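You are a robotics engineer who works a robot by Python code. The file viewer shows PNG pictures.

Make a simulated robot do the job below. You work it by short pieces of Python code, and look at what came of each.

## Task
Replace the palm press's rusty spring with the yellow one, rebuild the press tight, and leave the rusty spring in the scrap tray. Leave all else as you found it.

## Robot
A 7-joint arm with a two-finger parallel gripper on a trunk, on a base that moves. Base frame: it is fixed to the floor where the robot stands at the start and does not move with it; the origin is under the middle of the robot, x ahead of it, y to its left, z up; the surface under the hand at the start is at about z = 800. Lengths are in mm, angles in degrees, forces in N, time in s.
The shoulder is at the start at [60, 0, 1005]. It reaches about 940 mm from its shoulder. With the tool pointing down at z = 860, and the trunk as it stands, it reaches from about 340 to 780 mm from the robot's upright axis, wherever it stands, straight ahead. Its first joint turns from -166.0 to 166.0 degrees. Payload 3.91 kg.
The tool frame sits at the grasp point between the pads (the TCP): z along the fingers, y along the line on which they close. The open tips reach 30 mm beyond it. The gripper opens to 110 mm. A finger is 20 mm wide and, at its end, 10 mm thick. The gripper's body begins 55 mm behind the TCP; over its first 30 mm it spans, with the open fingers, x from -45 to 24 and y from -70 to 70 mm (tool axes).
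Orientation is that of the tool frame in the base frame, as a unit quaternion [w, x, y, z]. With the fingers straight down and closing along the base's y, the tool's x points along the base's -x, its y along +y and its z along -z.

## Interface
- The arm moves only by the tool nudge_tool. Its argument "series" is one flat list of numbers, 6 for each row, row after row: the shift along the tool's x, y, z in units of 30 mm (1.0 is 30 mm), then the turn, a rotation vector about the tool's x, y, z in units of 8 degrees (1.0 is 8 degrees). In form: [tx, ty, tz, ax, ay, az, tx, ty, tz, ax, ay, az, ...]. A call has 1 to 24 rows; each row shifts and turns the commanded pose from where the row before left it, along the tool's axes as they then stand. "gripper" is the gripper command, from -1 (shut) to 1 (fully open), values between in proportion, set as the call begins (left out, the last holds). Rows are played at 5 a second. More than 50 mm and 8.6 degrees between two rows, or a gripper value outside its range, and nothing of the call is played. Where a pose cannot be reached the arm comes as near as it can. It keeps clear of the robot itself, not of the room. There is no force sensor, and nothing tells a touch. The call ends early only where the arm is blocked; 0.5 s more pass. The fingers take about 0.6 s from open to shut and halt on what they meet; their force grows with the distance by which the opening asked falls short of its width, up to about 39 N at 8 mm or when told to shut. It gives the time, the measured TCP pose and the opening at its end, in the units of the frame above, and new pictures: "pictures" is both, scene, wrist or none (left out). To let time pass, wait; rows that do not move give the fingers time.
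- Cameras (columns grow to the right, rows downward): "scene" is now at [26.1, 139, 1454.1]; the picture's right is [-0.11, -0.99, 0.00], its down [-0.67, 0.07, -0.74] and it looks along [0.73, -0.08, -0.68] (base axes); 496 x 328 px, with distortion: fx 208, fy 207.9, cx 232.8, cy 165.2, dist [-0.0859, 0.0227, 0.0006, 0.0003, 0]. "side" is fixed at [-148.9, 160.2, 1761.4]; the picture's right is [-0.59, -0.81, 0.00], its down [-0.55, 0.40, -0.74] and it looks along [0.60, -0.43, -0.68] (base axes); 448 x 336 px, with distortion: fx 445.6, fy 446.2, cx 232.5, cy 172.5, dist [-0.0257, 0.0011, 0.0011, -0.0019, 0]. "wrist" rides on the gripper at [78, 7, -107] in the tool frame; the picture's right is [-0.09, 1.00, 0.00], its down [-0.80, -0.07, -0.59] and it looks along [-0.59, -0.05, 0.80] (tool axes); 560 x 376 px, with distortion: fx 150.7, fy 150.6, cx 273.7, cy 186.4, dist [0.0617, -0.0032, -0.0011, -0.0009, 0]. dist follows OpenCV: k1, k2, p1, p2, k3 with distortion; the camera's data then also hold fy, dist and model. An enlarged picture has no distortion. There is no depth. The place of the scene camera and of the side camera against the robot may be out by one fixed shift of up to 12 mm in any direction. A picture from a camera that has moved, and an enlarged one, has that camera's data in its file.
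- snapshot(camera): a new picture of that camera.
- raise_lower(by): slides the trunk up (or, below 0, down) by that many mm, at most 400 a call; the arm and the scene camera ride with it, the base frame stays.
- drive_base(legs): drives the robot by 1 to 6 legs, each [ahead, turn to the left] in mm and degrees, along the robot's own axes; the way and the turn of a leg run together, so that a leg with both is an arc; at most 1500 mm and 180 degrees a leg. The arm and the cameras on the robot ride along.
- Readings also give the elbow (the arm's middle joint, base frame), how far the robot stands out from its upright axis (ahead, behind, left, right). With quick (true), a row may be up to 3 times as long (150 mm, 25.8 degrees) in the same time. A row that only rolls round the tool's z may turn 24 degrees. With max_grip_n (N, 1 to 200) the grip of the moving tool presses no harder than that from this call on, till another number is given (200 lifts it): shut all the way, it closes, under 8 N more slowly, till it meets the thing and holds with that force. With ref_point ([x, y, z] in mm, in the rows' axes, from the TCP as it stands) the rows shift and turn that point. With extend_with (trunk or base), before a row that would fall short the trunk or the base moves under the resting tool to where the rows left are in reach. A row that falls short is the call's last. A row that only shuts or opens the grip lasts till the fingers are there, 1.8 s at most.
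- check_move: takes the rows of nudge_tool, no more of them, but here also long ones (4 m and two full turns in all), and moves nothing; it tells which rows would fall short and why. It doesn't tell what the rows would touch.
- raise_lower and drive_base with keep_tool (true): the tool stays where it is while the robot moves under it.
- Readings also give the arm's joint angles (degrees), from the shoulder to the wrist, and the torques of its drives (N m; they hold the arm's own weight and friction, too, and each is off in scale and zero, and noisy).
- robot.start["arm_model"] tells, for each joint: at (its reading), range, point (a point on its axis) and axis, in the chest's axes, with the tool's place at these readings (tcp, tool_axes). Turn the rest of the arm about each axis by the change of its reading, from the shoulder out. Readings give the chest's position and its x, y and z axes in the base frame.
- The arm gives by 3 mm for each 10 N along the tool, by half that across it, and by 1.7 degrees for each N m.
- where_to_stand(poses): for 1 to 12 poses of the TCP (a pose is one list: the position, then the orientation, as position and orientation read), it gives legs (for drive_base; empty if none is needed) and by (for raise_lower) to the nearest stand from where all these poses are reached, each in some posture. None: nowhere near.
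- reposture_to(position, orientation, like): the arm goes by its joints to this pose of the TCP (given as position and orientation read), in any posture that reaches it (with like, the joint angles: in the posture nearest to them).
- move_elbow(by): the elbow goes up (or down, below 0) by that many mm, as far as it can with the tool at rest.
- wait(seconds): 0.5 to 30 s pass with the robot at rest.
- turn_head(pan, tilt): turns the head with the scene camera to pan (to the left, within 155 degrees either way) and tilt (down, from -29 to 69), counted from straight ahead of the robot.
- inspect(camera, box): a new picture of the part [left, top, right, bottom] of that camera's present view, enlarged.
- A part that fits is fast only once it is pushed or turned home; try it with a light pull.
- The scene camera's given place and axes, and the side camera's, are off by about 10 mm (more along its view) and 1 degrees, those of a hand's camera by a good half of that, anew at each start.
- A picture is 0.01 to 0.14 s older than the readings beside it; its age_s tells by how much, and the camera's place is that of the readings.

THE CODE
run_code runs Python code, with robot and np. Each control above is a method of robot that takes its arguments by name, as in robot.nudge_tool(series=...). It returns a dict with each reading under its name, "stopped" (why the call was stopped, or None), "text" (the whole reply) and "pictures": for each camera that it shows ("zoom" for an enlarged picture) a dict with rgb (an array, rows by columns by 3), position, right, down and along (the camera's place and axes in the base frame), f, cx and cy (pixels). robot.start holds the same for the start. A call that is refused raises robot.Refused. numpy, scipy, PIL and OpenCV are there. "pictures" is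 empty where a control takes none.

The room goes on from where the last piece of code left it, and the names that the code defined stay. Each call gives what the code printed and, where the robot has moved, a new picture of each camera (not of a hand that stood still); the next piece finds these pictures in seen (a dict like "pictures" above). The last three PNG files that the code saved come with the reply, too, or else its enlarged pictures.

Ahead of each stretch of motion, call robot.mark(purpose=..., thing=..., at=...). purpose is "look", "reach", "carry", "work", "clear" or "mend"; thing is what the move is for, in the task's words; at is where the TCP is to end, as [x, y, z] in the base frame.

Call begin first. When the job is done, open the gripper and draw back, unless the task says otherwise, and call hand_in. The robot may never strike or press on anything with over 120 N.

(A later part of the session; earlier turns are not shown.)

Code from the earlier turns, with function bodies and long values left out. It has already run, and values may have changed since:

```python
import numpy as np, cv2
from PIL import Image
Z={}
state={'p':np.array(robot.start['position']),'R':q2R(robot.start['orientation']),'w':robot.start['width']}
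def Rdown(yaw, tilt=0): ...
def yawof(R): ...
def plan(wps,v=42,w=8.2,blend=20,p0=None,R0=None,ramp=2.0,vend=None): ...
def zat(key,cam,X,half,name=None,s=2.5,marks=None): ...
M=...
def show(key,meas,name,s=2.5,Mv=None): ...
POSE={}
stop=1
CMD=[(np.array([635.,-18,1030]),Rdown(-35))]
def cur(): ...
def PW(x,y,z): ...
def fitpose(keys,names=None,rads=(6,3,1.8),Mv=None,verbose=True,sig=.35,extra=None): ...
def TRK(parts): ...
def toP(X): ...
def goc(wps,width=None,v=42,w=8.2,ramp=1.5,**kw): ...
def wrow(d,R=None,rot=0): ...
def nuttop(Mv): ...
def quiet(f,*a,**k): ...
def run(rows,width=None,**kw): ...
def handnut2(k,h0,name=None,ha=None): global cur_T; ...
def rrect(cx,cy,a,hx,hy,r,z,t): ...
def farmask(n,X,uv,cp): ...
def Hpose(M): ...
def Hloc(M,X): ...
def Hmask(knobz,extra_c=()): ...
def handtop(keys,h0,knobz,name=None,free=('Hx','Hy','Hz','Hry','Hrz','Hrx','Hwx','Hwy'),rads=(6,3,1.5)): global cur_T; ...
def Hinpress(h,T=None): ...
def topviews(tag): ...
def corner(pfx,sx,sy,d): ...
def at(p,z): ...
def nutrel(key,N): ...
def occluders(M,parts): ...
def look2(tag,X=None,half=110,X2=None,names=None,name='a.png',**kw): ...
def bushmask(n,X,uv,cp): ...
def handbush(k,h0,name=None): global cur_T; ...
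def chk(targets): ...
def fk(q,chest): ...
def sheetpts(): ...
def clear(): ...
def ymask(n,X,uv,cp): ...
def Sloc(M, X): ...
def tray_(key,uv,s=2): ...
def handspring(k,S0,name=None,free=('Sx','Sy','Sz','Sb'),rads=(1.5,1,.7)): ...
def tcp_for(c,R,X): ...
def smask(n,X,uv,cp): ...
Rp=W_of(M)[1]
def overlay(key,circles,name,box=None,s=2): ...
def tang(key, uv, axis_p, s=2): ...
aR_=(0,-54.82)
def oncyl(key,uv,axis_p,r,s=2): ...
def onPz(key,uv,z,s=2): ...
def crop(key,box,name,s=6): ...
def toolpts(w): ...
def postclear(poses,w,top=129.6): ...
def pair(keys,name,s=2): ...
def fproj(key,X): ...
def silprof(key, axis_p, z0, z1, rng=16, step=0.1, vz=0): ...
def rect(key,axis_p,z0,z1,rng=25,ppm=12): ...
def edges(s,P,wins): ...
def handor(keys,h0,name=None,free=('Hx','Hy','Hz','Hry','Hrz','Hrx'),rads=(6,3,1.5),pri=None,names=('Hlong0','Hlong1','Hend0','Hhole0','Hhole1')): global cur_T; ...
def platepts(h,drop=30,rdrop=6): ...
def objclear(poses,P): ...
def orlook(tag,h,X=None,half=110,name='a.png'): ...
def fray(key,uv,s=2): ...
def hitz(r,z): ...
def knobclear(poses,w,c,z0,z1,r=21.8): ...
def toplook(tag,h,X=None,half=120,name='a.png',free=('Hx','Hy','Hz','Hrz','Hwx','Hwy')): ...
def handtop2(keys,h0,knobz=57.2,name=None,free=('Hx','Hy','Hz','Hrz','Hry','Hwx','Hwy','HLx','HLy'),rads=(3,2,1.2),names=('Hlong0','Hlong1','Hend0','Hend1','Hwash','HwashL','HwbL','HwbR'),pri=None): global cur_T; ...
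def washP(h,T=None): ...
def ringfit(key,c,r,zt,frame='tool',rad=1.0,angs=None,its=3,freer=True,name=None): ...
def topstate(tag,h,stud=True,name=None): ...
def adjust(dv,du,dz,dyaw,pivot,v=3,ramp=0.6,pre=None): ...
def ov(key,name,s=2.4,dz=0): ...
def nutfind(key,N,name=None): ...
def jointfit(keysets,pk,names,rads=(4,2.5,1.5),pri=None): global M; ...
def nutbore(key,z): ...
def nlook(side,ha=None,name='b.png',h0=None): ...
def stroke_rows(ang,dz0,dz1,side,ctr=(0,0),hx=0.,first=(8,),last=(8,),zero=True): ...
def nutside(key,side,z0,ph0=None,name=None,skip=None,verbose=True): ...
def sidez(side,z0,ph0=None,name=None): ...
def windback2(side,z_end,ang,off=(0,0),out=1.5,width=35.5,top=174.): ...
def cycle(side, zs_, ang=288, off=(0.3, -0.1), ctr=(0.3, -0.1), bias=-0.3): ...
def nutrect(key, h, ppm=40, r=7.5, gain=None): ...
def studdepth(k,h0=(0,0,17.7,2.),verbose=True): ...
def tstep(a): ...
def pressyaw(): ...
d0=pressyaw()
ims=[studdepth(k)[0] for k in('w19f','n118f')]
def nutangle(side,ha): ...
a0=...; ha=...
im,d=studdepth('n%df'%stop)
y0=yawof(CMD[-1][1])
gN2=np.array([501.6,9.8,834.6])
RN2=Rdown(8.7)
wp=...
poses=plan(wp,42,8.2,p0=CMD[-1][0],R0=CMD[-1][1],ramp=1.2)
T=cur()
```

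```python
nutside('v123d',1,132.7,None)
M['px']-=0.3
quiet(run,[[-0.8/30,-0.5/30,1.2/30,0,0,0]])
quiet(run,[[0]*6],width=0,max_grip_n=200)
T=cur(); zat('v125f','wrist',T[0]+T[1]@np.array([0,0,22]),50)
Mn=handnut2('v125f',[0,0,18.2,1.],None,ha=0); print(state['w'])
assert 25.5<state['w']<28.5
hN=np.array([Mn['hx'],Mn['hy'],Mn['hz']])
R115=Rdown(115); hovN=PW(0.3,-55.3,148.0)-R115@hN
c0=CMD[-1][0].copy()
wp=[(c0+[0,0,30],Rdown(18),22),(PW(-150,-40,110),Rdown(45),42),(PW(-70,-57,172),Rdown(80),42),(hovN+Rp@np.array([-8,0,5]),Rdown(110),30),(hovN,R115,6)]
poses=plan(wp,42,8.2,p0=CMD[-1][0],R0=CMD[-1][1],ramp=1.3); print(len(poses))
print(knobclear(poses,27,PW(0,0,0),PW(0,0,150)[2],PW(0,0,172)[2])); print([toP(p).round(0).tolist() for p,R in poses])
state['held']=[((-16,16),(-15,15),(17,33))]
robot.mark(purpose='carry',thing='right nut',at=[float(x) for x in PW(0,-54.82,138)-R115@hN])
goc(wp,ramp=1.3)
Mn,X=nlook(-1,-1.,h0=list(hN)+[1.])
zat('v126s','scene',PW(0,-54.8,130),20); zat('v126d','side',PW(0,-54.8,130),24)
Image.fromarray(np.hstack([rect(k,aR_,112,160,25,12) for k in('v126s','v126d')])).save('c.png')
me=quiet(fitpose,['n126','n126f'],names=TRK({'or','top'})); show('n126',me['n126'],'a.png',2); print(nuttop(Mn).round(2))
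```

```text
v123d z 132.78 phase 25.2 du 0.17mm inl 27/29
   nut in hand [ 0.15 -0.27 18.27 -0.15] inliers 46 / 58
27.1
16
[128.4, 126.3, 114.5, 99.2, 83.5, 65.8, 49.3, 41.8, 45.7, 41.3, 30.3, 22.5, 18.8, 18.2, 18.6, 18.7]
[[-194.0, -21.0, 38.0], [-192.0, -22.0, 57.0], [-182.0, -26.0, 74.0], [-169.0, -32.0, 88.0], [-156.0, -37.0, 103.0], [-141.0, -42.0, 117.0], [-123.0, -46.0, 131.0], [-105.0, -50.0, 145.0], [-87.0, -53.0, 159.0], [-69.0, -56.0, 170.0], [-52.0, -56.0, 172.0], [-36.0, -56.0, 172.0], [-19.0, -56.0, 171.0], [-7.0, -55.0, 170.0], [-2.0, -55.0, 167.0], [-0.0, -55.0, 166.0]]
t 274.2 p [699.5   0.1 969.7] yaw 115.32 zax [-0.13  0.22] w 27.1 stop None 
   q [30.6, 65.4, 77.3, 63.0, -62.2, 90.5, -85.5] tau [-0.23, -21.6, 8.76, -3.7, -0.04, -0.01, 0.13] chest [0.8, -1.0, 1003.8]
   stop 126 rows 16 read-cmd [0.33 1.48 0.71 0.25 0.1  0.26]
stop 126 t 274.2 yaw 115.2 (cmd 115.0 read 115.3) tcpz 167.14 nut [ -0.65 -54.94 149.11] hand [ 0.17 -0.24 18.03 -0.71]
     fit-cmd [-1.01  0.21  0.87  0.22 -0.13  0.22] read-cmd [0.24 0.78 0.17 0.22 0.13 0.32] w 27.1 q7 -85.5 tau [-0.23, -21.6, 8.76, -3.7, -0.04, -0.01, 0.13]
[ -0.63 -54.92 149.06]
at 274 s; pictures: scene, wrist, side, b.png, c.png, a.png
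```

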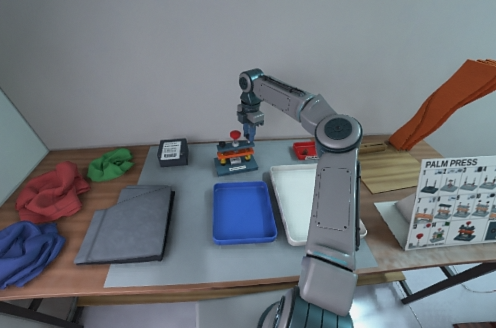

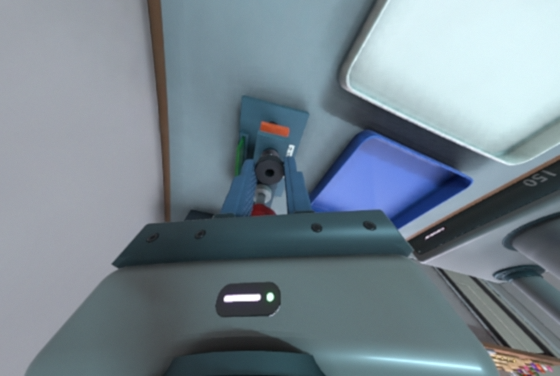

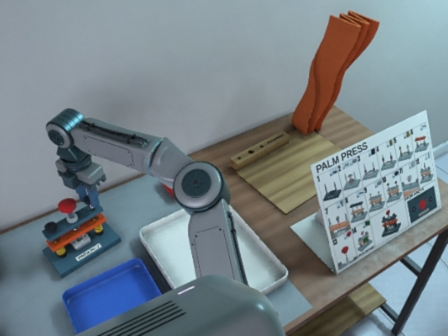

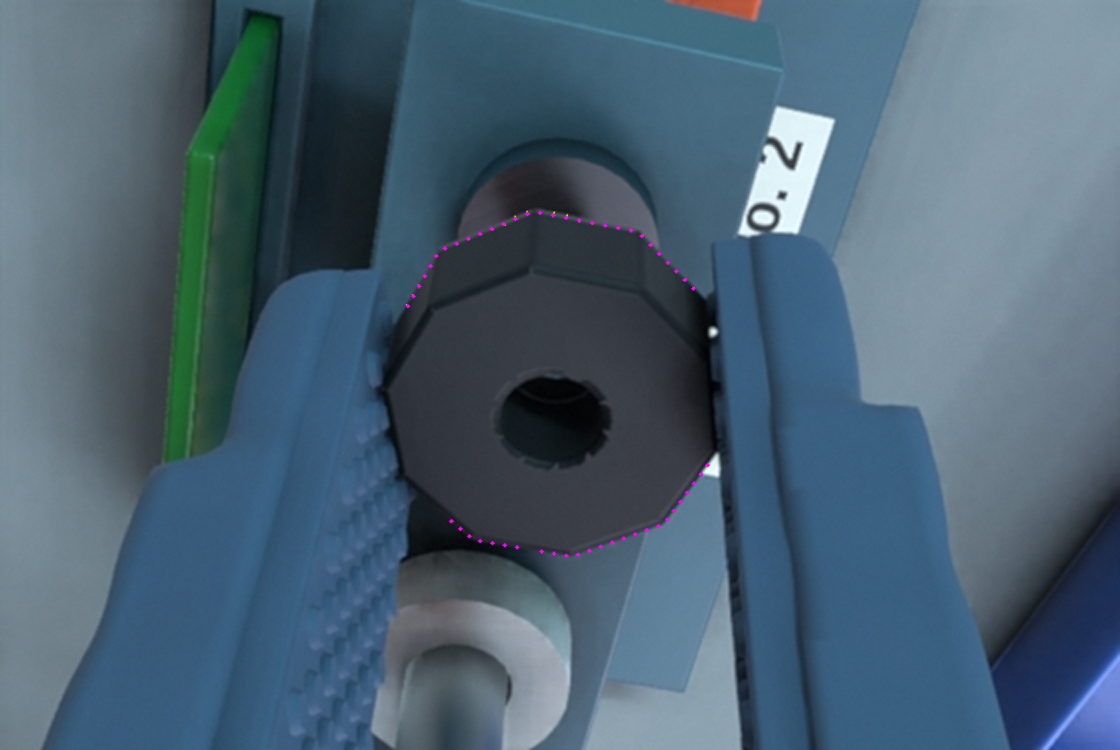

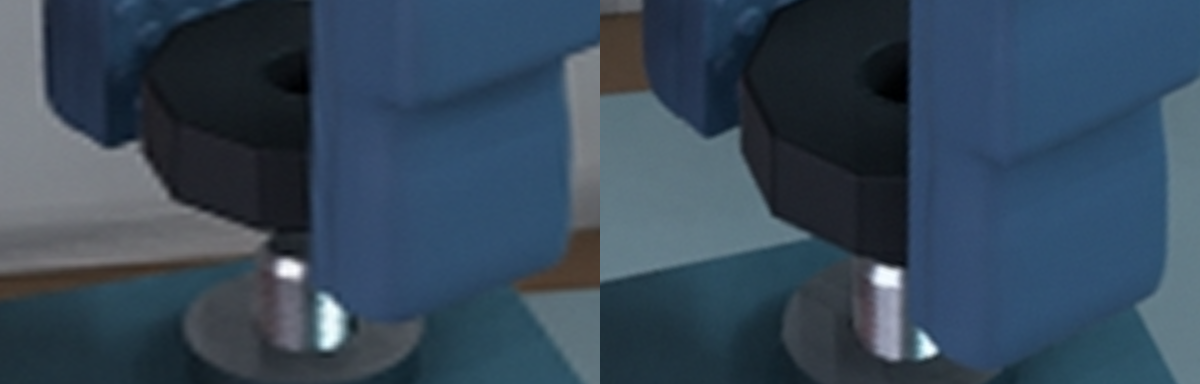

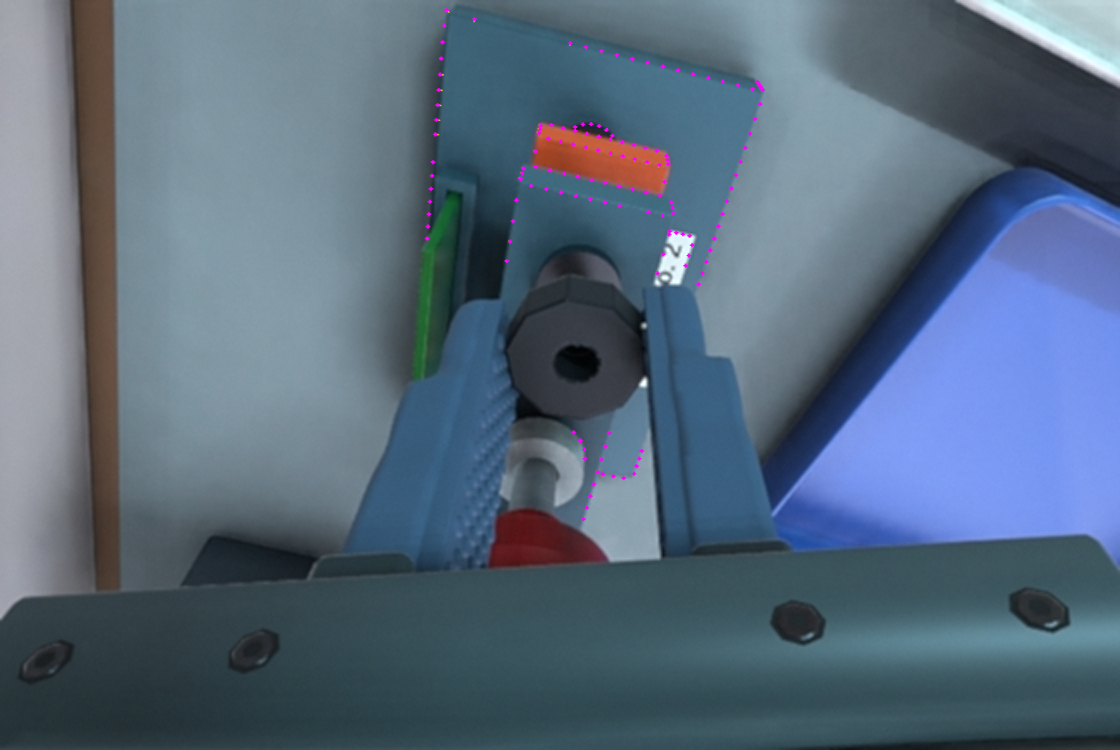

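```python
adjust(0.55,0.4,-12.8,0,hN,v=2.8,ramp=0.8,pre=-3)
Mn,X=nlook(-1,-0.7,h0=list(hN)+[1.]); sidez(-1,138,None,'a.png')
```

```text
t 275.6 p [698.3   0.4 956.8] yaw 115.32 zax [-0.1   0.06] w 27.1 stop None 
   q [30.8, 66.0, 76.6, 64.3, -62.5, 89.2, -84.9] tau [-0.05, -20.25, 7.34, -3.72, -0.22, 0.54, 0.05] chest [0.8, -0.7, 1003.9]
   stop 127 rows 6 read-cmd [-0.89  0.73  0.51  0.12  0.11  0.24]
stop 127 t 275.6 yaw 115.2 (cmd 115.0 read 115.3) tcpz 154.30 nut [ -0.68 -54.49 137.09] hand [ 0.86 -0.15 17.21 -0.33]
     fit-cmd [-1.8   0.88  0.83  0.16 -0.11  0.18] read-cmd [-1.46  0.61  0.07  0.06  0.1   0.32] w 27.1 q7 -84.9 tau [-0.05, -20.25, 7.34, -3.72, -0.22, 0.54, 0.05]
z127 z 138.05 phase 1.9 du 0.16mm inl 12/16
at 276 s; pictures: scene, wrist, side, b.png, a.png
```

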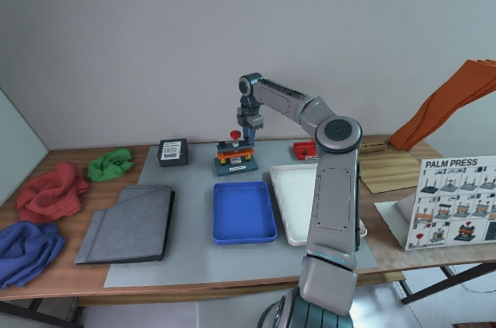

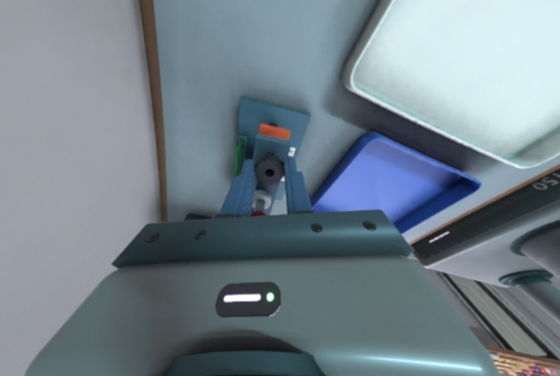

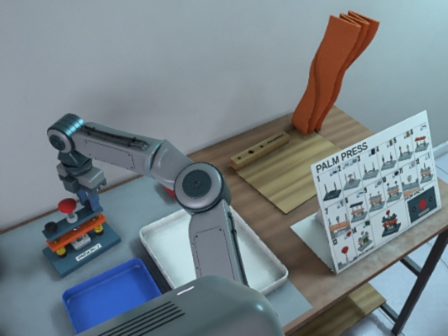

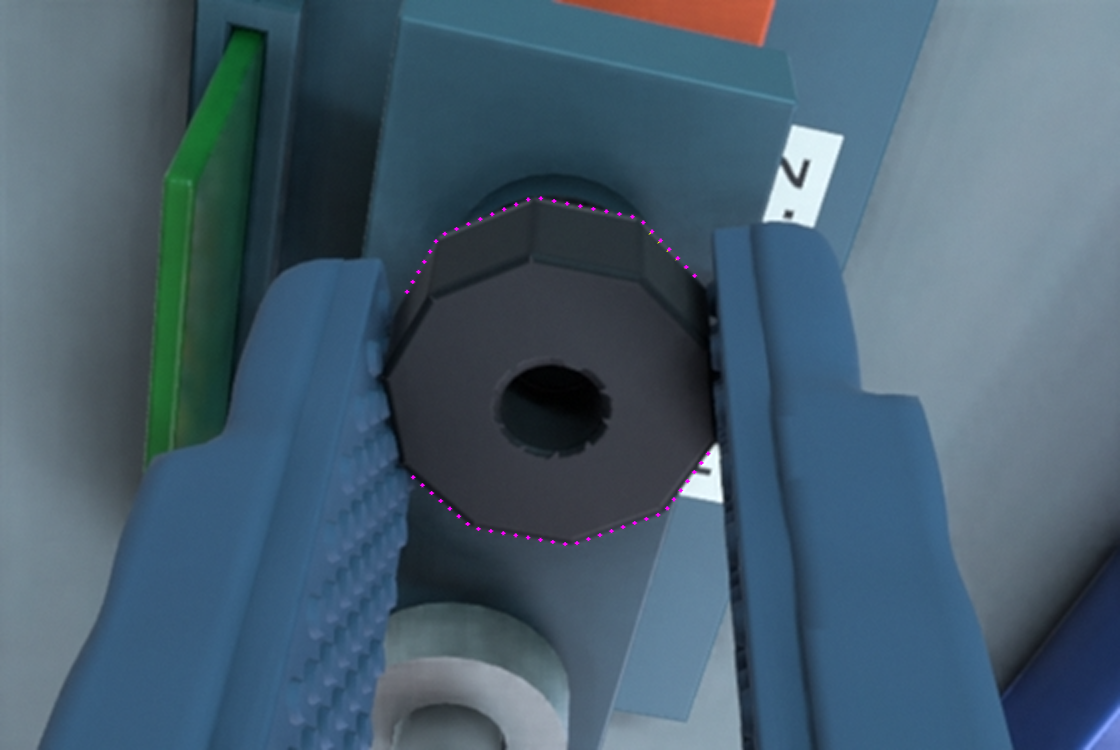

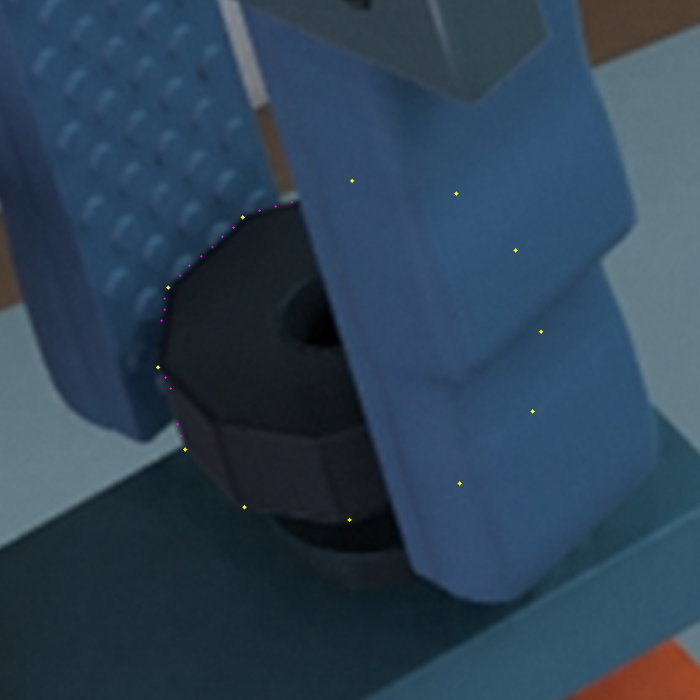

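```python
robot.mark(purpose='work',thing='right nut',at=[float(x) for x in PW(0,-54.82,150)])
rows,ref=stroke_rows(-252,-0.9,-0.7,-1,(0.5,-0.1),0.,zero=False)
print(robot.check_move(series=[round(float(x),5) for x in np.ravel(rows)])['text'])
quiet(run,rows); Mn,X=nlook(-1,-0.7); x=sidez(-1,137.1,1,'a.png')
im,d=studdepth('n%df'%stop)
```

```text
every row is in reach
stop 128 t 278.4 yaw -137.3 (cmd -137.0 read -137.2) tcpz 154.15 nut [ -0.56 -55.08 136.96] hand [ 0.92 -0.09 17.19 -0.45]
     fit-cmd [-1.62 -0.96  2.28 -0.07  0.08 -0.25] read-cmd [-1.62 -0.4   1.87 -0.23  0.28 -0.18] w 27.0 q7 153.2 tau [-2.32, -18.97, 5.72, -6.32, 0.34, -0.85, 0.01]
z128 z 137.00 phase 35.4 du -0.34mm inl 6/13
n128f [ 0.92 -0.09 17.19] tip far edge 1.48 bore near edge 4.18 depth 6.93
at 278 s; pictures: scene, wrist, side, b.png, a.png
```

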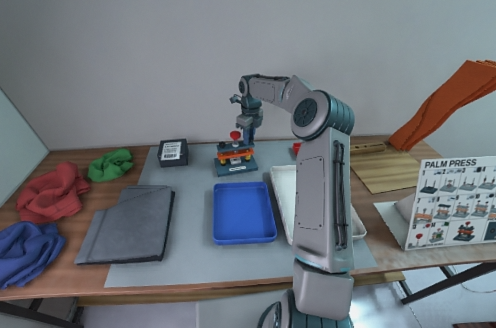

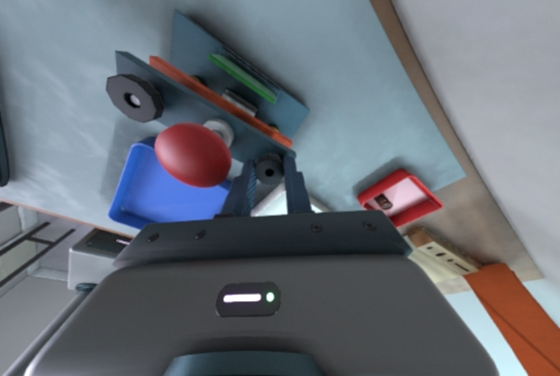

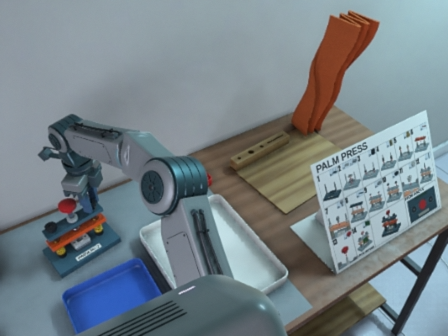

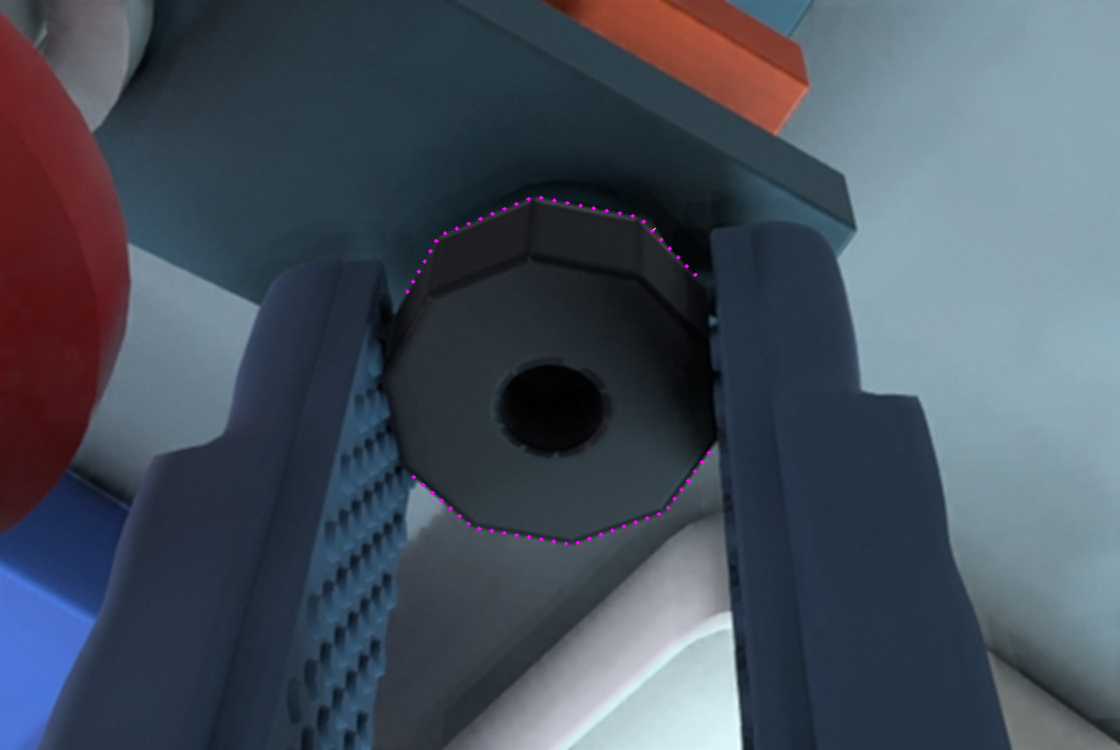

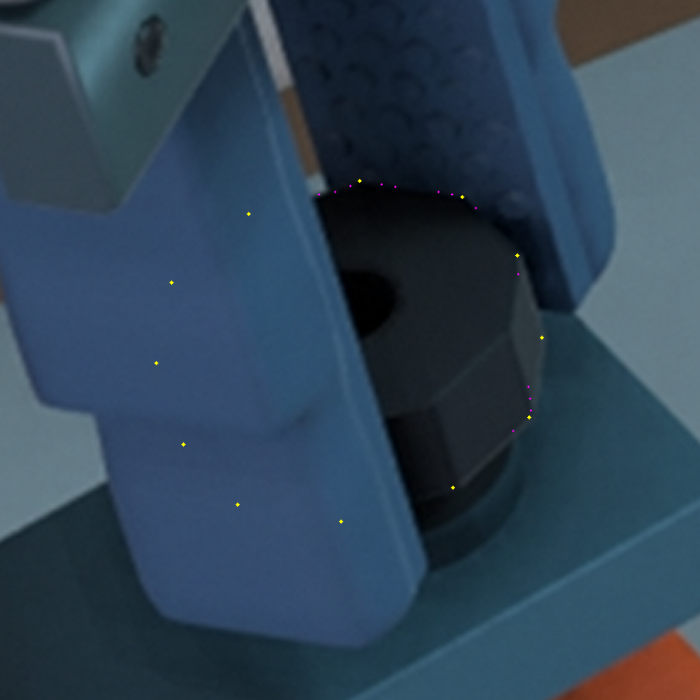

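```python
state['held']=[]
zR,ok=cycle(-1,137.2,off=(0.5,-0.1),ctr=(0.4,0.1),bias=-0.4)
print(zR,ok); im,d=studdepth('n%df'%stop); Image.fromarray(im).save('a.png')
```

```text
stop 129 t 282.8 yaw 151.1 (cmd 151.0 read 151.3) tcpz 152.42 nut [ -0.86 -54.69 136.49] hand [-0.14  0.32 15.93  0.26]
     fit-cmd [-1.14  0.29 -1.38 -0.06 -0.13  0.08] read-cmd [ 0.68 -0.   -2.46 -0.05  0.25  0.29] w 35.5 q7 -120.1 tau [-0.53, -21.86, 8.85, -3.41, -0.1, 0.04, 0.08]
z129 z 136.99 phase 35.8 du 0.02mm inl 42/48
stop 130 t 286.4 yaw -137.3 (cmd -137.0 read -136.9) tcpz 152.00 nut [ -0.58 -55.2  135.88] hand [-0.09 -0.1  16.12  0.36]
     fit-cmd [-0.75 -0.57 -0.9  -0.11  0.1  -0.33] read-cmd [-0.2  -0.09 -1.56 -0.23  0.28  0.07] w 27.2 q7 153.3 tau [-1.87, -24.98, 7.23, -9.02, 0.43, -1.03, 0.1]
135.97703583354436 True
n130f [-0.09 -0.1  16.12] tip far edge 1.14 bore near edge 4.20 depth 6.26
at 286 s; pictures: scene, wrist, side, b.png, a.png
```

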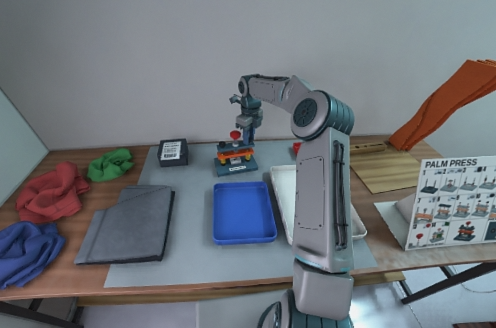

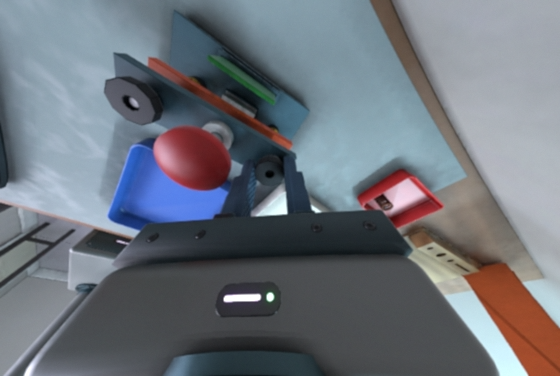

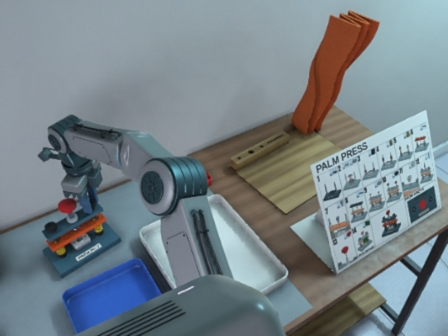

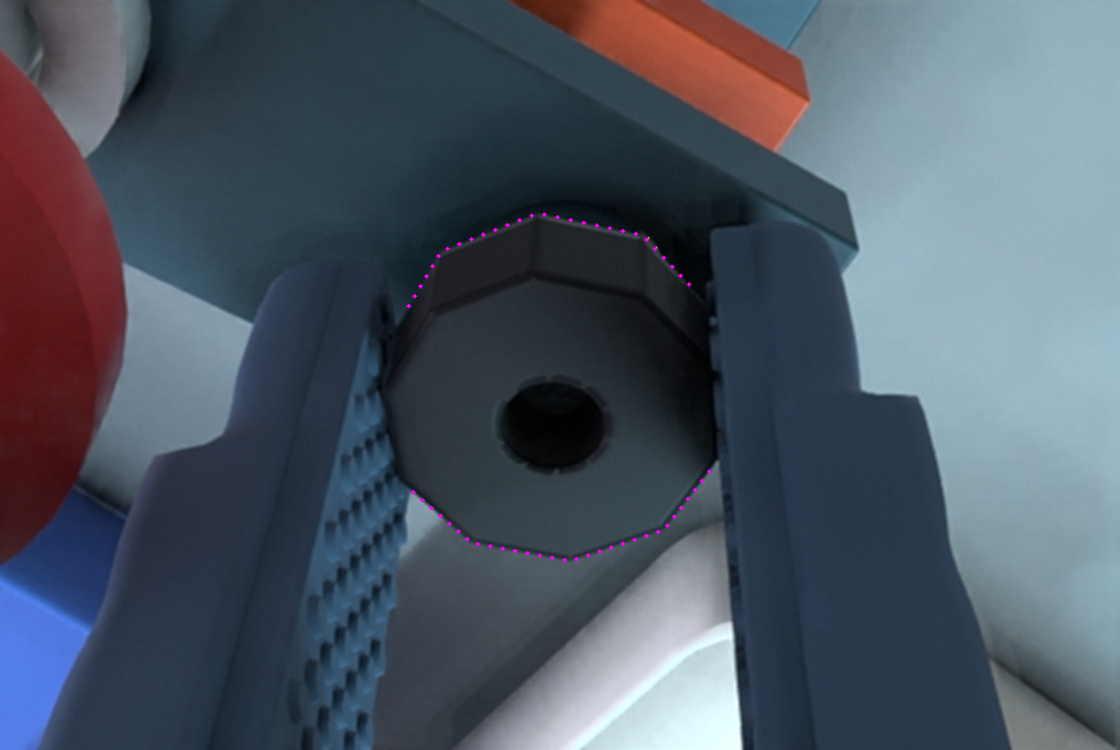

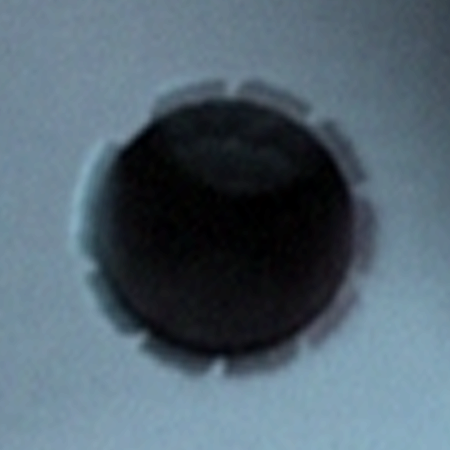

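```python
zR,ok=cycle(-1,zR,off=(0.3,-0.1),ctr=(0.1,-0.1),bias=0.1)
if ok: zR,ok=cycle(-1,zR,off=(0.3,-0.1),ctr=(0.1,-0.1),bias=0.1)
print(zR,ok); im,d=studdepth('n%df'%stop); Image.fromarray(im).save('a.png')
```

```text
stop 131 t 291.3 yaw 151.0 (cmd 151.0 read 151.3) tcpz 151.59 nut [ -0.83 -54.73 135.66] hand [-0.55  0.61 15.93  0.9 ]
     fit-cmd [-0.5   0.35 -1.49 -0.12 -0.48 -0.01] read-cmd [ 0.27  1.32 -1.83 -0.2  -0.3   0.29] w 35.5 q7 -119.6 tau [-0.02, -21.9, 8.82, -3.13, -0.03, 0.0, 0.11]
z131 z 136.03 phase 34.8 du 0.02mm inl 40/48
stop 132 t 294.9 yaw -137.0 (cmd -137.0 read -136.8) tcpz 151.03 nut [ -0.51 -54.97 135.13] hand [-0.38 -0.08 15.9  -2.09]
     fit-cmd [-0.33  0.07 -1.15  0.04 -0.24  0.05] read-cmd [-0.03  0.95 -1.43  0.04 -0.11  0.18] w 25.9 q7 152.7 tau [-2.17, -24.81, 7.13, -8.5, 0.3, -0.58, 0.12]
stop 133 t 299.3 yaw 150.9 (cmd 151.0 read 151.3) tcpz 152.44 nut [ -0.82 -54.72 134.63] hand [ 0.01 -0.24 17.81 -1.91]
     fit-cmd [-1.31 -0.18  0.31  0.11 -0.15 -0.07] read-cmd [-0.83  0.62 -0.18  0.17  0.19  0.29] w 35.2 q7 -119.7 tau [-0.33, -22.45, 9.11, -3.24, -0.03, 0.07, 0.13]
z133 z 135.07 phase 2.8 du 0.01mm inl 41/47
stop 134 t 302.9 yaw -137.0 (cmd -137.0 read -136.8) tcpz 152.09 nut [ -0.57 -55.09 133.93] hand [ 0.09 -0.09 18.16 -2.09]
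     fit-cmd [-0.63 -0.38  0.87  0.    0.07  0.01] read-cmd [ 0.27 -0.35  1.22 -0.04  0.11  0.18] w 27.8 q7 152.9 tau [-2.11, -21.57, 6.11, -6.3, 0.43, -0.28, 0.05]
134.06122913231133 True
n134f [ 0.09 -0.09 18.16] tip far edge -0.20 bore near edge 4.36 depth 4.30
at 303 s; pictures: scene, wrist, side, b.png, a.png
```

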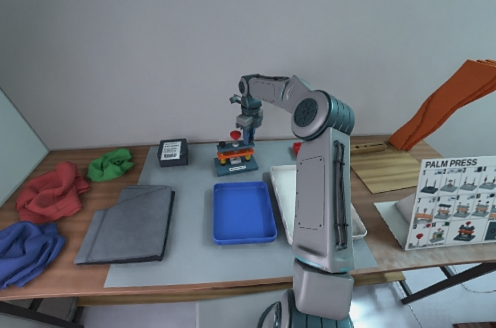

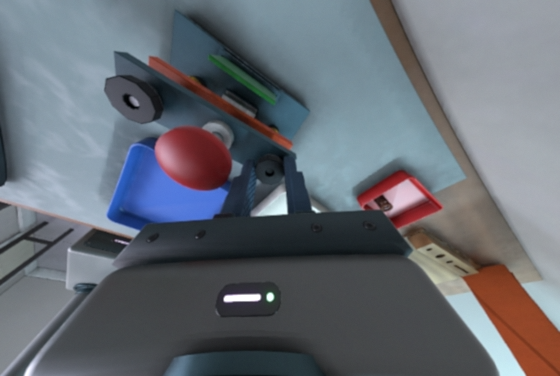

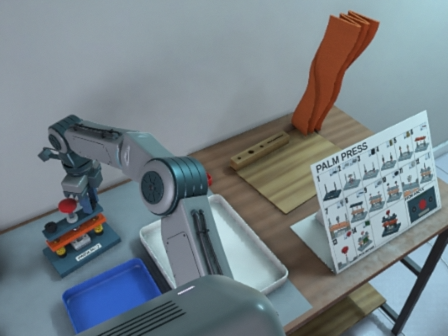

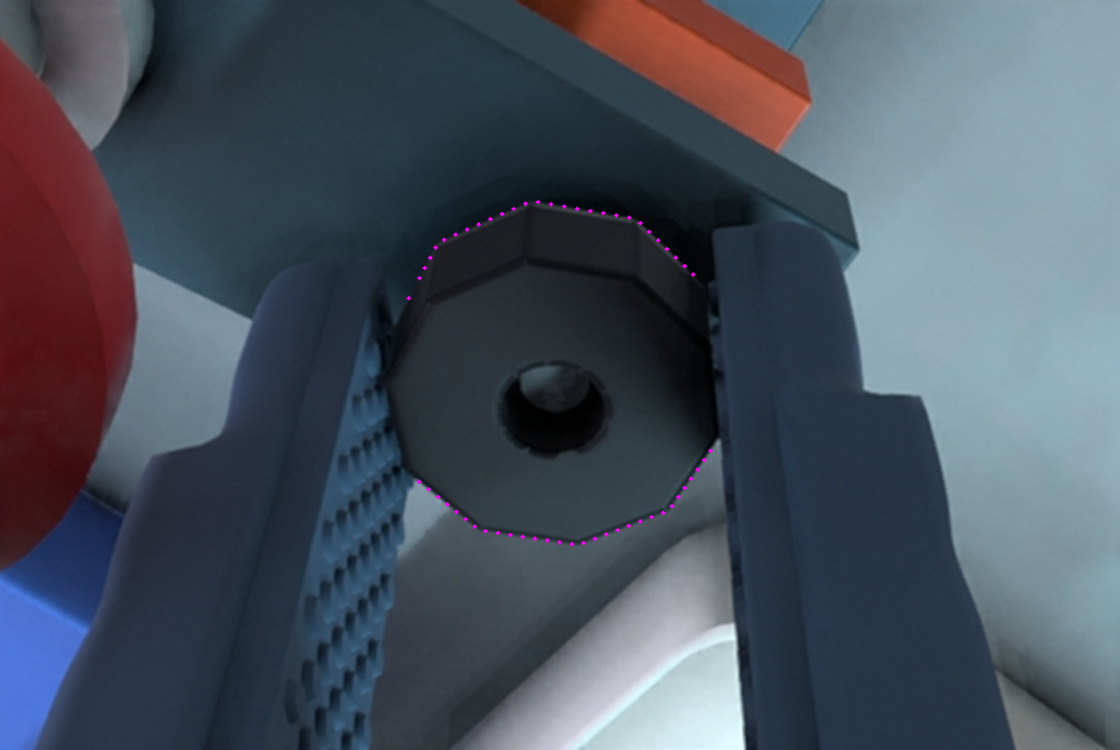

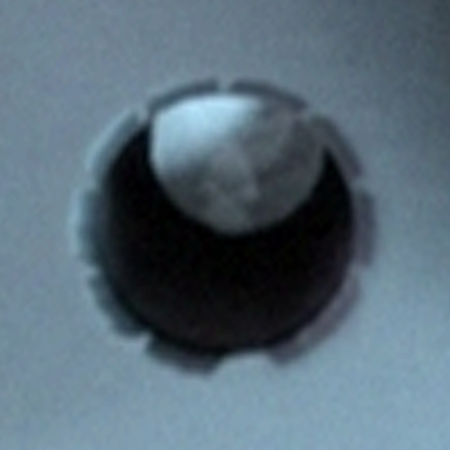

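```python
zR,ok=cycle(-1,zR,off=(0.3,-0.1),ctr=(0.1,-0.1),bias=0.1)
im,d=studdepth('n%df'%stop); Image.fromarray(im).save('a.png')
if ok and state['r']['joint torques'][6]<.4:
    rows=[np.zeros(6),wrow([0,0,0],rot=10)]+[np.array([0,0,0,0,0,-a/8]) for a in(23,23,23,19,10)]
    quiet(run,rows,width=35.5)
    Mn,X=nlook(-1,-1.5,h0=[0,0,17.,2.])
```

```text
stop 135 t 307.3 yaw 151.0 (cmd 151.0 read 151.3) tcpz 150.03 nut [ -0.83 -54.65 133.61] hand [-0.34  1.17 16.42 -1.8 ]
     fit-cmd [-0.34  1.   -1.13 -0.02 -0.19  0.01] read-cmd [ 0.77  1.22 -2.02  0.11 -0.03  0.29] w 35.8 q7 -119.7 tau [-0.47, -22.13, 9.23, -3.38, -0.03, 0.01, 0.11]
z135 z 134.07 phase 2.4 du 0.03mm inl 35/42
stop 136 t 310.9 yaw -137.3 (cmd -137.0 read -137.0) tcpz 149.25 nut [ -0.69 -55.18 132.62] hand [ 0.05 -0.09 16.63  1.4 ]
     fit-cmd [-0.71 -0.47 -1.01  0.07  0.06 -0.31] read-cmd [-0.83  0.45 -1.02  0.06  0.15 -0.04] w 26.4 q7 153.9 tau [-3.81, -24.45, 8.69, -8.11, 0.95, 0.1, 0.04]
n136f [ 0.05 -0.09 16.63] tip far edge -0.78 bore near edge 4.32 depth 3.36
stop 137 t 313.2 yaw -29.0 (cmd -29.0 read -28.7) tcpz 150.53 nut [  0.09 -55.17 132.38] hand [-1.   -0.34 18.15  1.68]
     fit-cmd [-0.83  0.5   0.27  0.12 -0.43 -0.03] read-cmd [ 0.27  1.85 -0.32  0.02 -0.36  0.29] w 35.1 q7 53.3 tau [-0.54, -22.17, 7.13, -5.78, 0.04, 0.02, 0.1]
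at 313 s; pictures: scene, wrist, side, a.png, b.png
```

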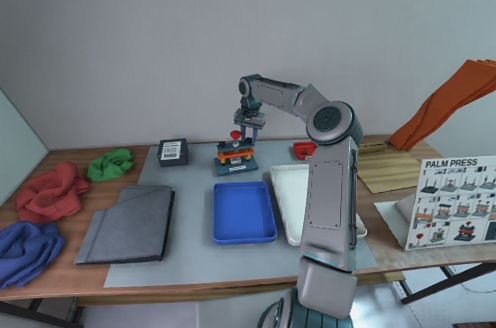

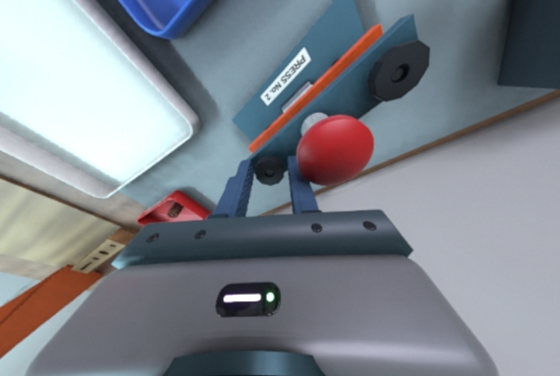

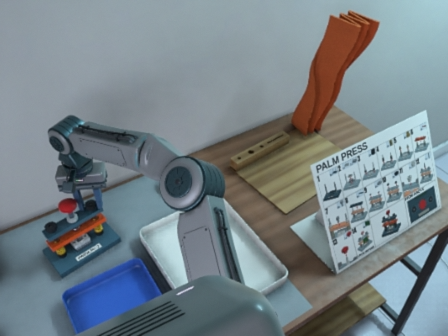

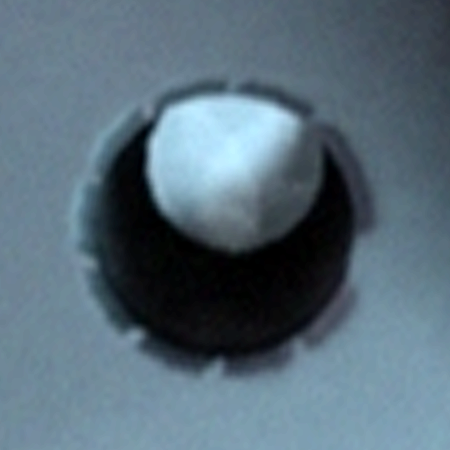

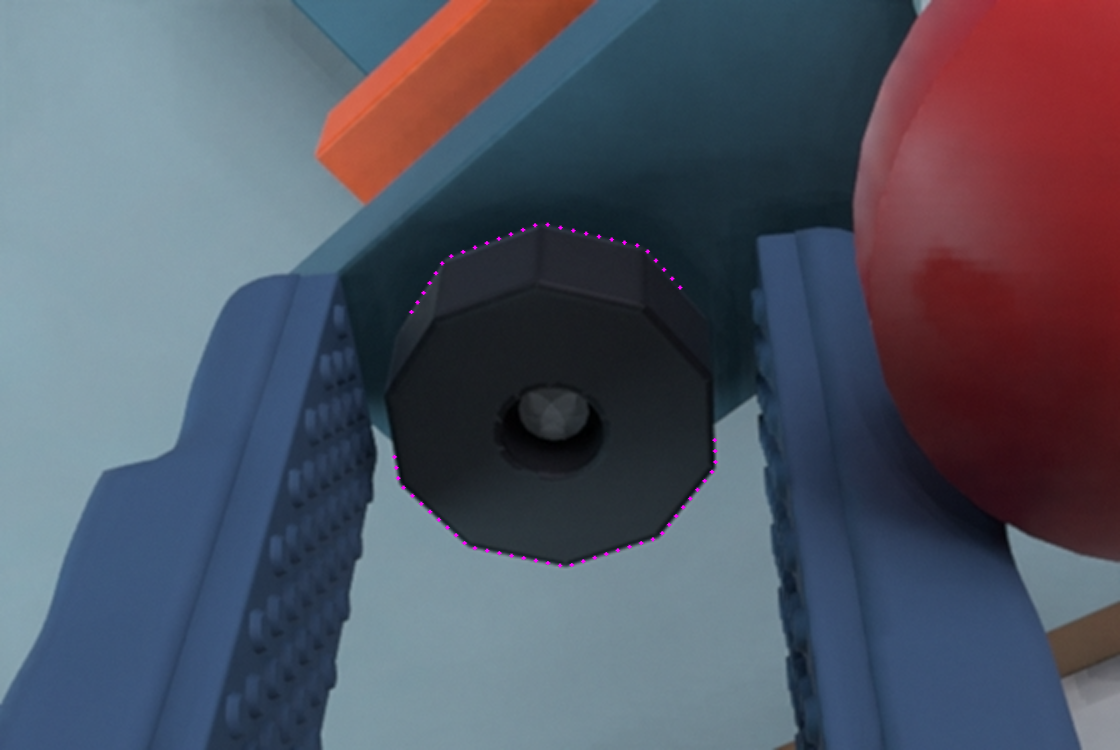

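```python
d0=pressyaw()
r=quiet(run,[np.zeros(6),wrow(Rp@np.array([0.2,-0.2,0]),rot=-8)]+[np.array([0,0,0,0,0,a/8]) for a in(14,12,8)],width=0)
print(r['joint torques'],r['width'],yawof(CMD[-1][1]),yawof(state['R'])); a0,ha=nutangle(-1,0.)
t7=r['joint torques'][6]
for i in range(7):
    if t7>.88 or yawof(CMD[-1][1])<-130: break
    stp=float(np.clip((.95-t7)/.02*.55,5,14)); stp=min(stp,yawof(CMD[-1][1])+137)
    lag,t7,w=tstep(stp); d=pressyaw(); a,ha=nutangle(-1,None); a0=a
    if abs(d[2]-d0[2])>.4: break
im,d=studdepth('n%df'%stop); Image.fromarray(im).save('a.png')
```

```text
press moved [0.02 0.02 0.12]
[-0.2, -23.05, 7.37, -7.09, -0.03, -0.1, 0.15] 27.5 -71.00000000000038 -70.62246490202799
    nut angle -79.5 ha 1.7
t 315.8 cmd -85.0 lag 0.51 w 27.5 q7 105.6 tau [0.93, -22.9, 6.4, -7.5, -0.38, -0.13, 0.36] None
    press moved [0.06 0.01 0.15]
    nut angle -91.1 ha -0.3
t 316.4 cmd -99.0 lag 0.72 w 26.1 q7 118.0 tau [0.55, -22.88, 6.03, -8.66, -0.12, 0.64, 0.33] None
    press moved [0.05 0.01 0.15]
    nut angle -93.4 ha -12.2
t 317.0 cmd -113.0 lag 1.40 w 25.9 q7 130.1 tau [-0.49, -23.18, 5.57, -8.06, 0.11, 0.15, 0.69] None
    press moved [0.05 0.01 0.14]
    nut angle -141.6 ha 22.6
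t 318.0 cmd -120.2 lag 1.23 w 25.9 q7 136.5 tau [0.24, -22.07, 5.28, -6.5, 0.0, -0.55, 0.78] None
    press moved [0.06 0.01 0.14]
    nut angle -147.7 ha 21.6
t 318.5 cmd -125.2 lag 1.97 w 26.1 q7 141.2 tau [0.21, -20.47, 4.91, -5.31, 0.56, 0.51, 0.89] None
    press moved [0.05 0.   0.14]
    nut angle -151.5 ha 21.1
n143f [-1.59 -0.09 18.46] tip far edge -0.86 bore near edge 4.40 depth 3.22
at 319 s; pictures: scene, wrist, side, b.png, a.png
```

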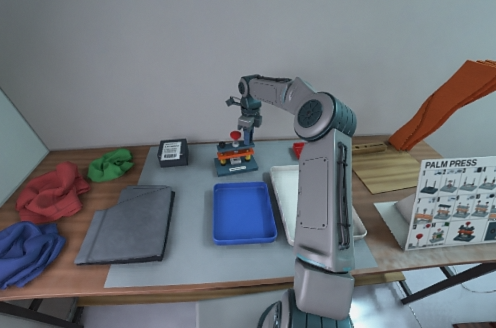

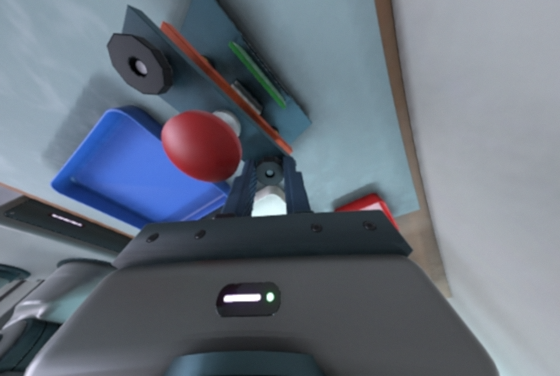

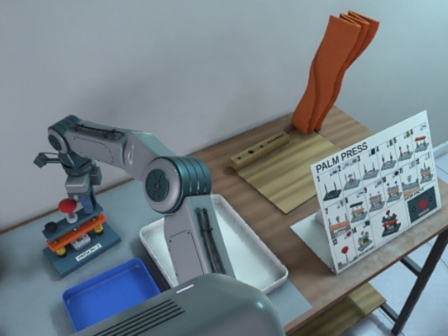

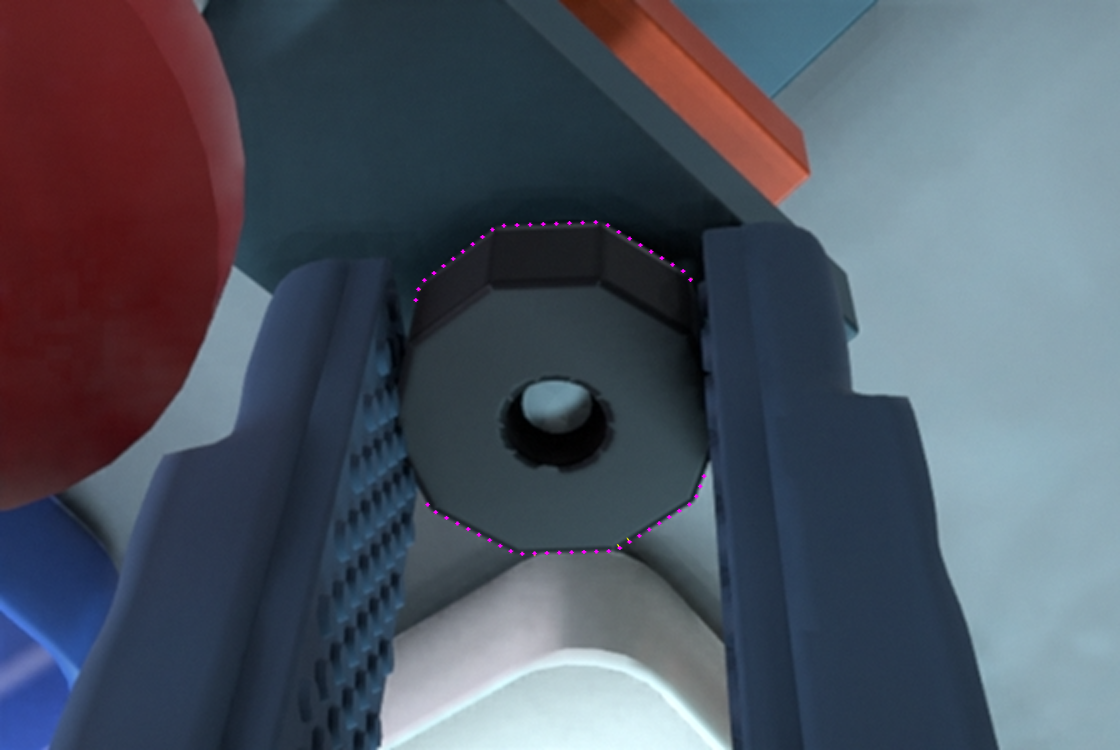

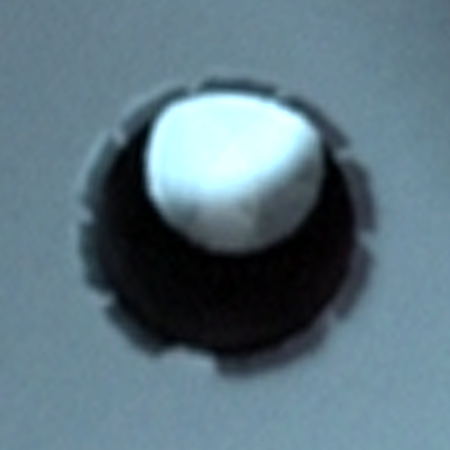

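```python
y0=yawof(CMD[-1][1]); endp=np.array([600,-150,1060.])
robot.mark(purpose='clear',thing='right nut',at=[float(x) for x in endp])
quiet(run,[wrow([0,0,0.3],rot=1.7),[0]*6],width=35.5)
assert state['w']>33
state['parts']={'or','top','nutL','nutR'}
goc([(PW(0,-55.5,165),Rdown(y0+8),12),(PW(-6,-66,205),Rdown(y0+22),25)],ramp=1.0)
goc([(endp,Rdown(y0+70),30)],width=110,ramp=1.5)
zat('fs','scene',PW(0,0,85),36,'a.png',2); zat('fd','side',PW(0,0,85),52,'b.png',2.2)
zat('ft','wrist',np.array([722,-279,815.]),60,'c.png',1.6)
```

```text
t 320.5 p [ 693.3  -11.1 1008.1] yaw -102.91 zax [0.02 0.16] w 35.7 stop None 
   q [22.6, 49.1, 45.5, 61.4, -33.0, 81.1, 119.6] tau [-0.4, -20.93, 5.75, -6.68, 0.05, 0.06, 0.11] chest [-0.8, -0.1, 1006.1]
   stop 145 rows 4 read-cmd [-1.65  1.52  0.05  0.13 -0.07  0.24]
t 322.7 p [ 601.2 -149.  1059. ] yaw -54.87 zax [-0.1   0.31] w 109.6 stop None 
   q [50.8, 40.8, 61.4, 76.8, -35.1, 82.4, 63.7] tau [-0.86, -16.86, 6.51, -6.95, -0.06, 0.19, 0.12] chest [0.3, -0.3, 1005.4]
   stop 146 rows 8 read-cmd [ 1.1   0.47 -0.39  0.28  0.11  0.18]
at 323 s; pictures: scene, wrist, side, a.png, b.png, c.png
```

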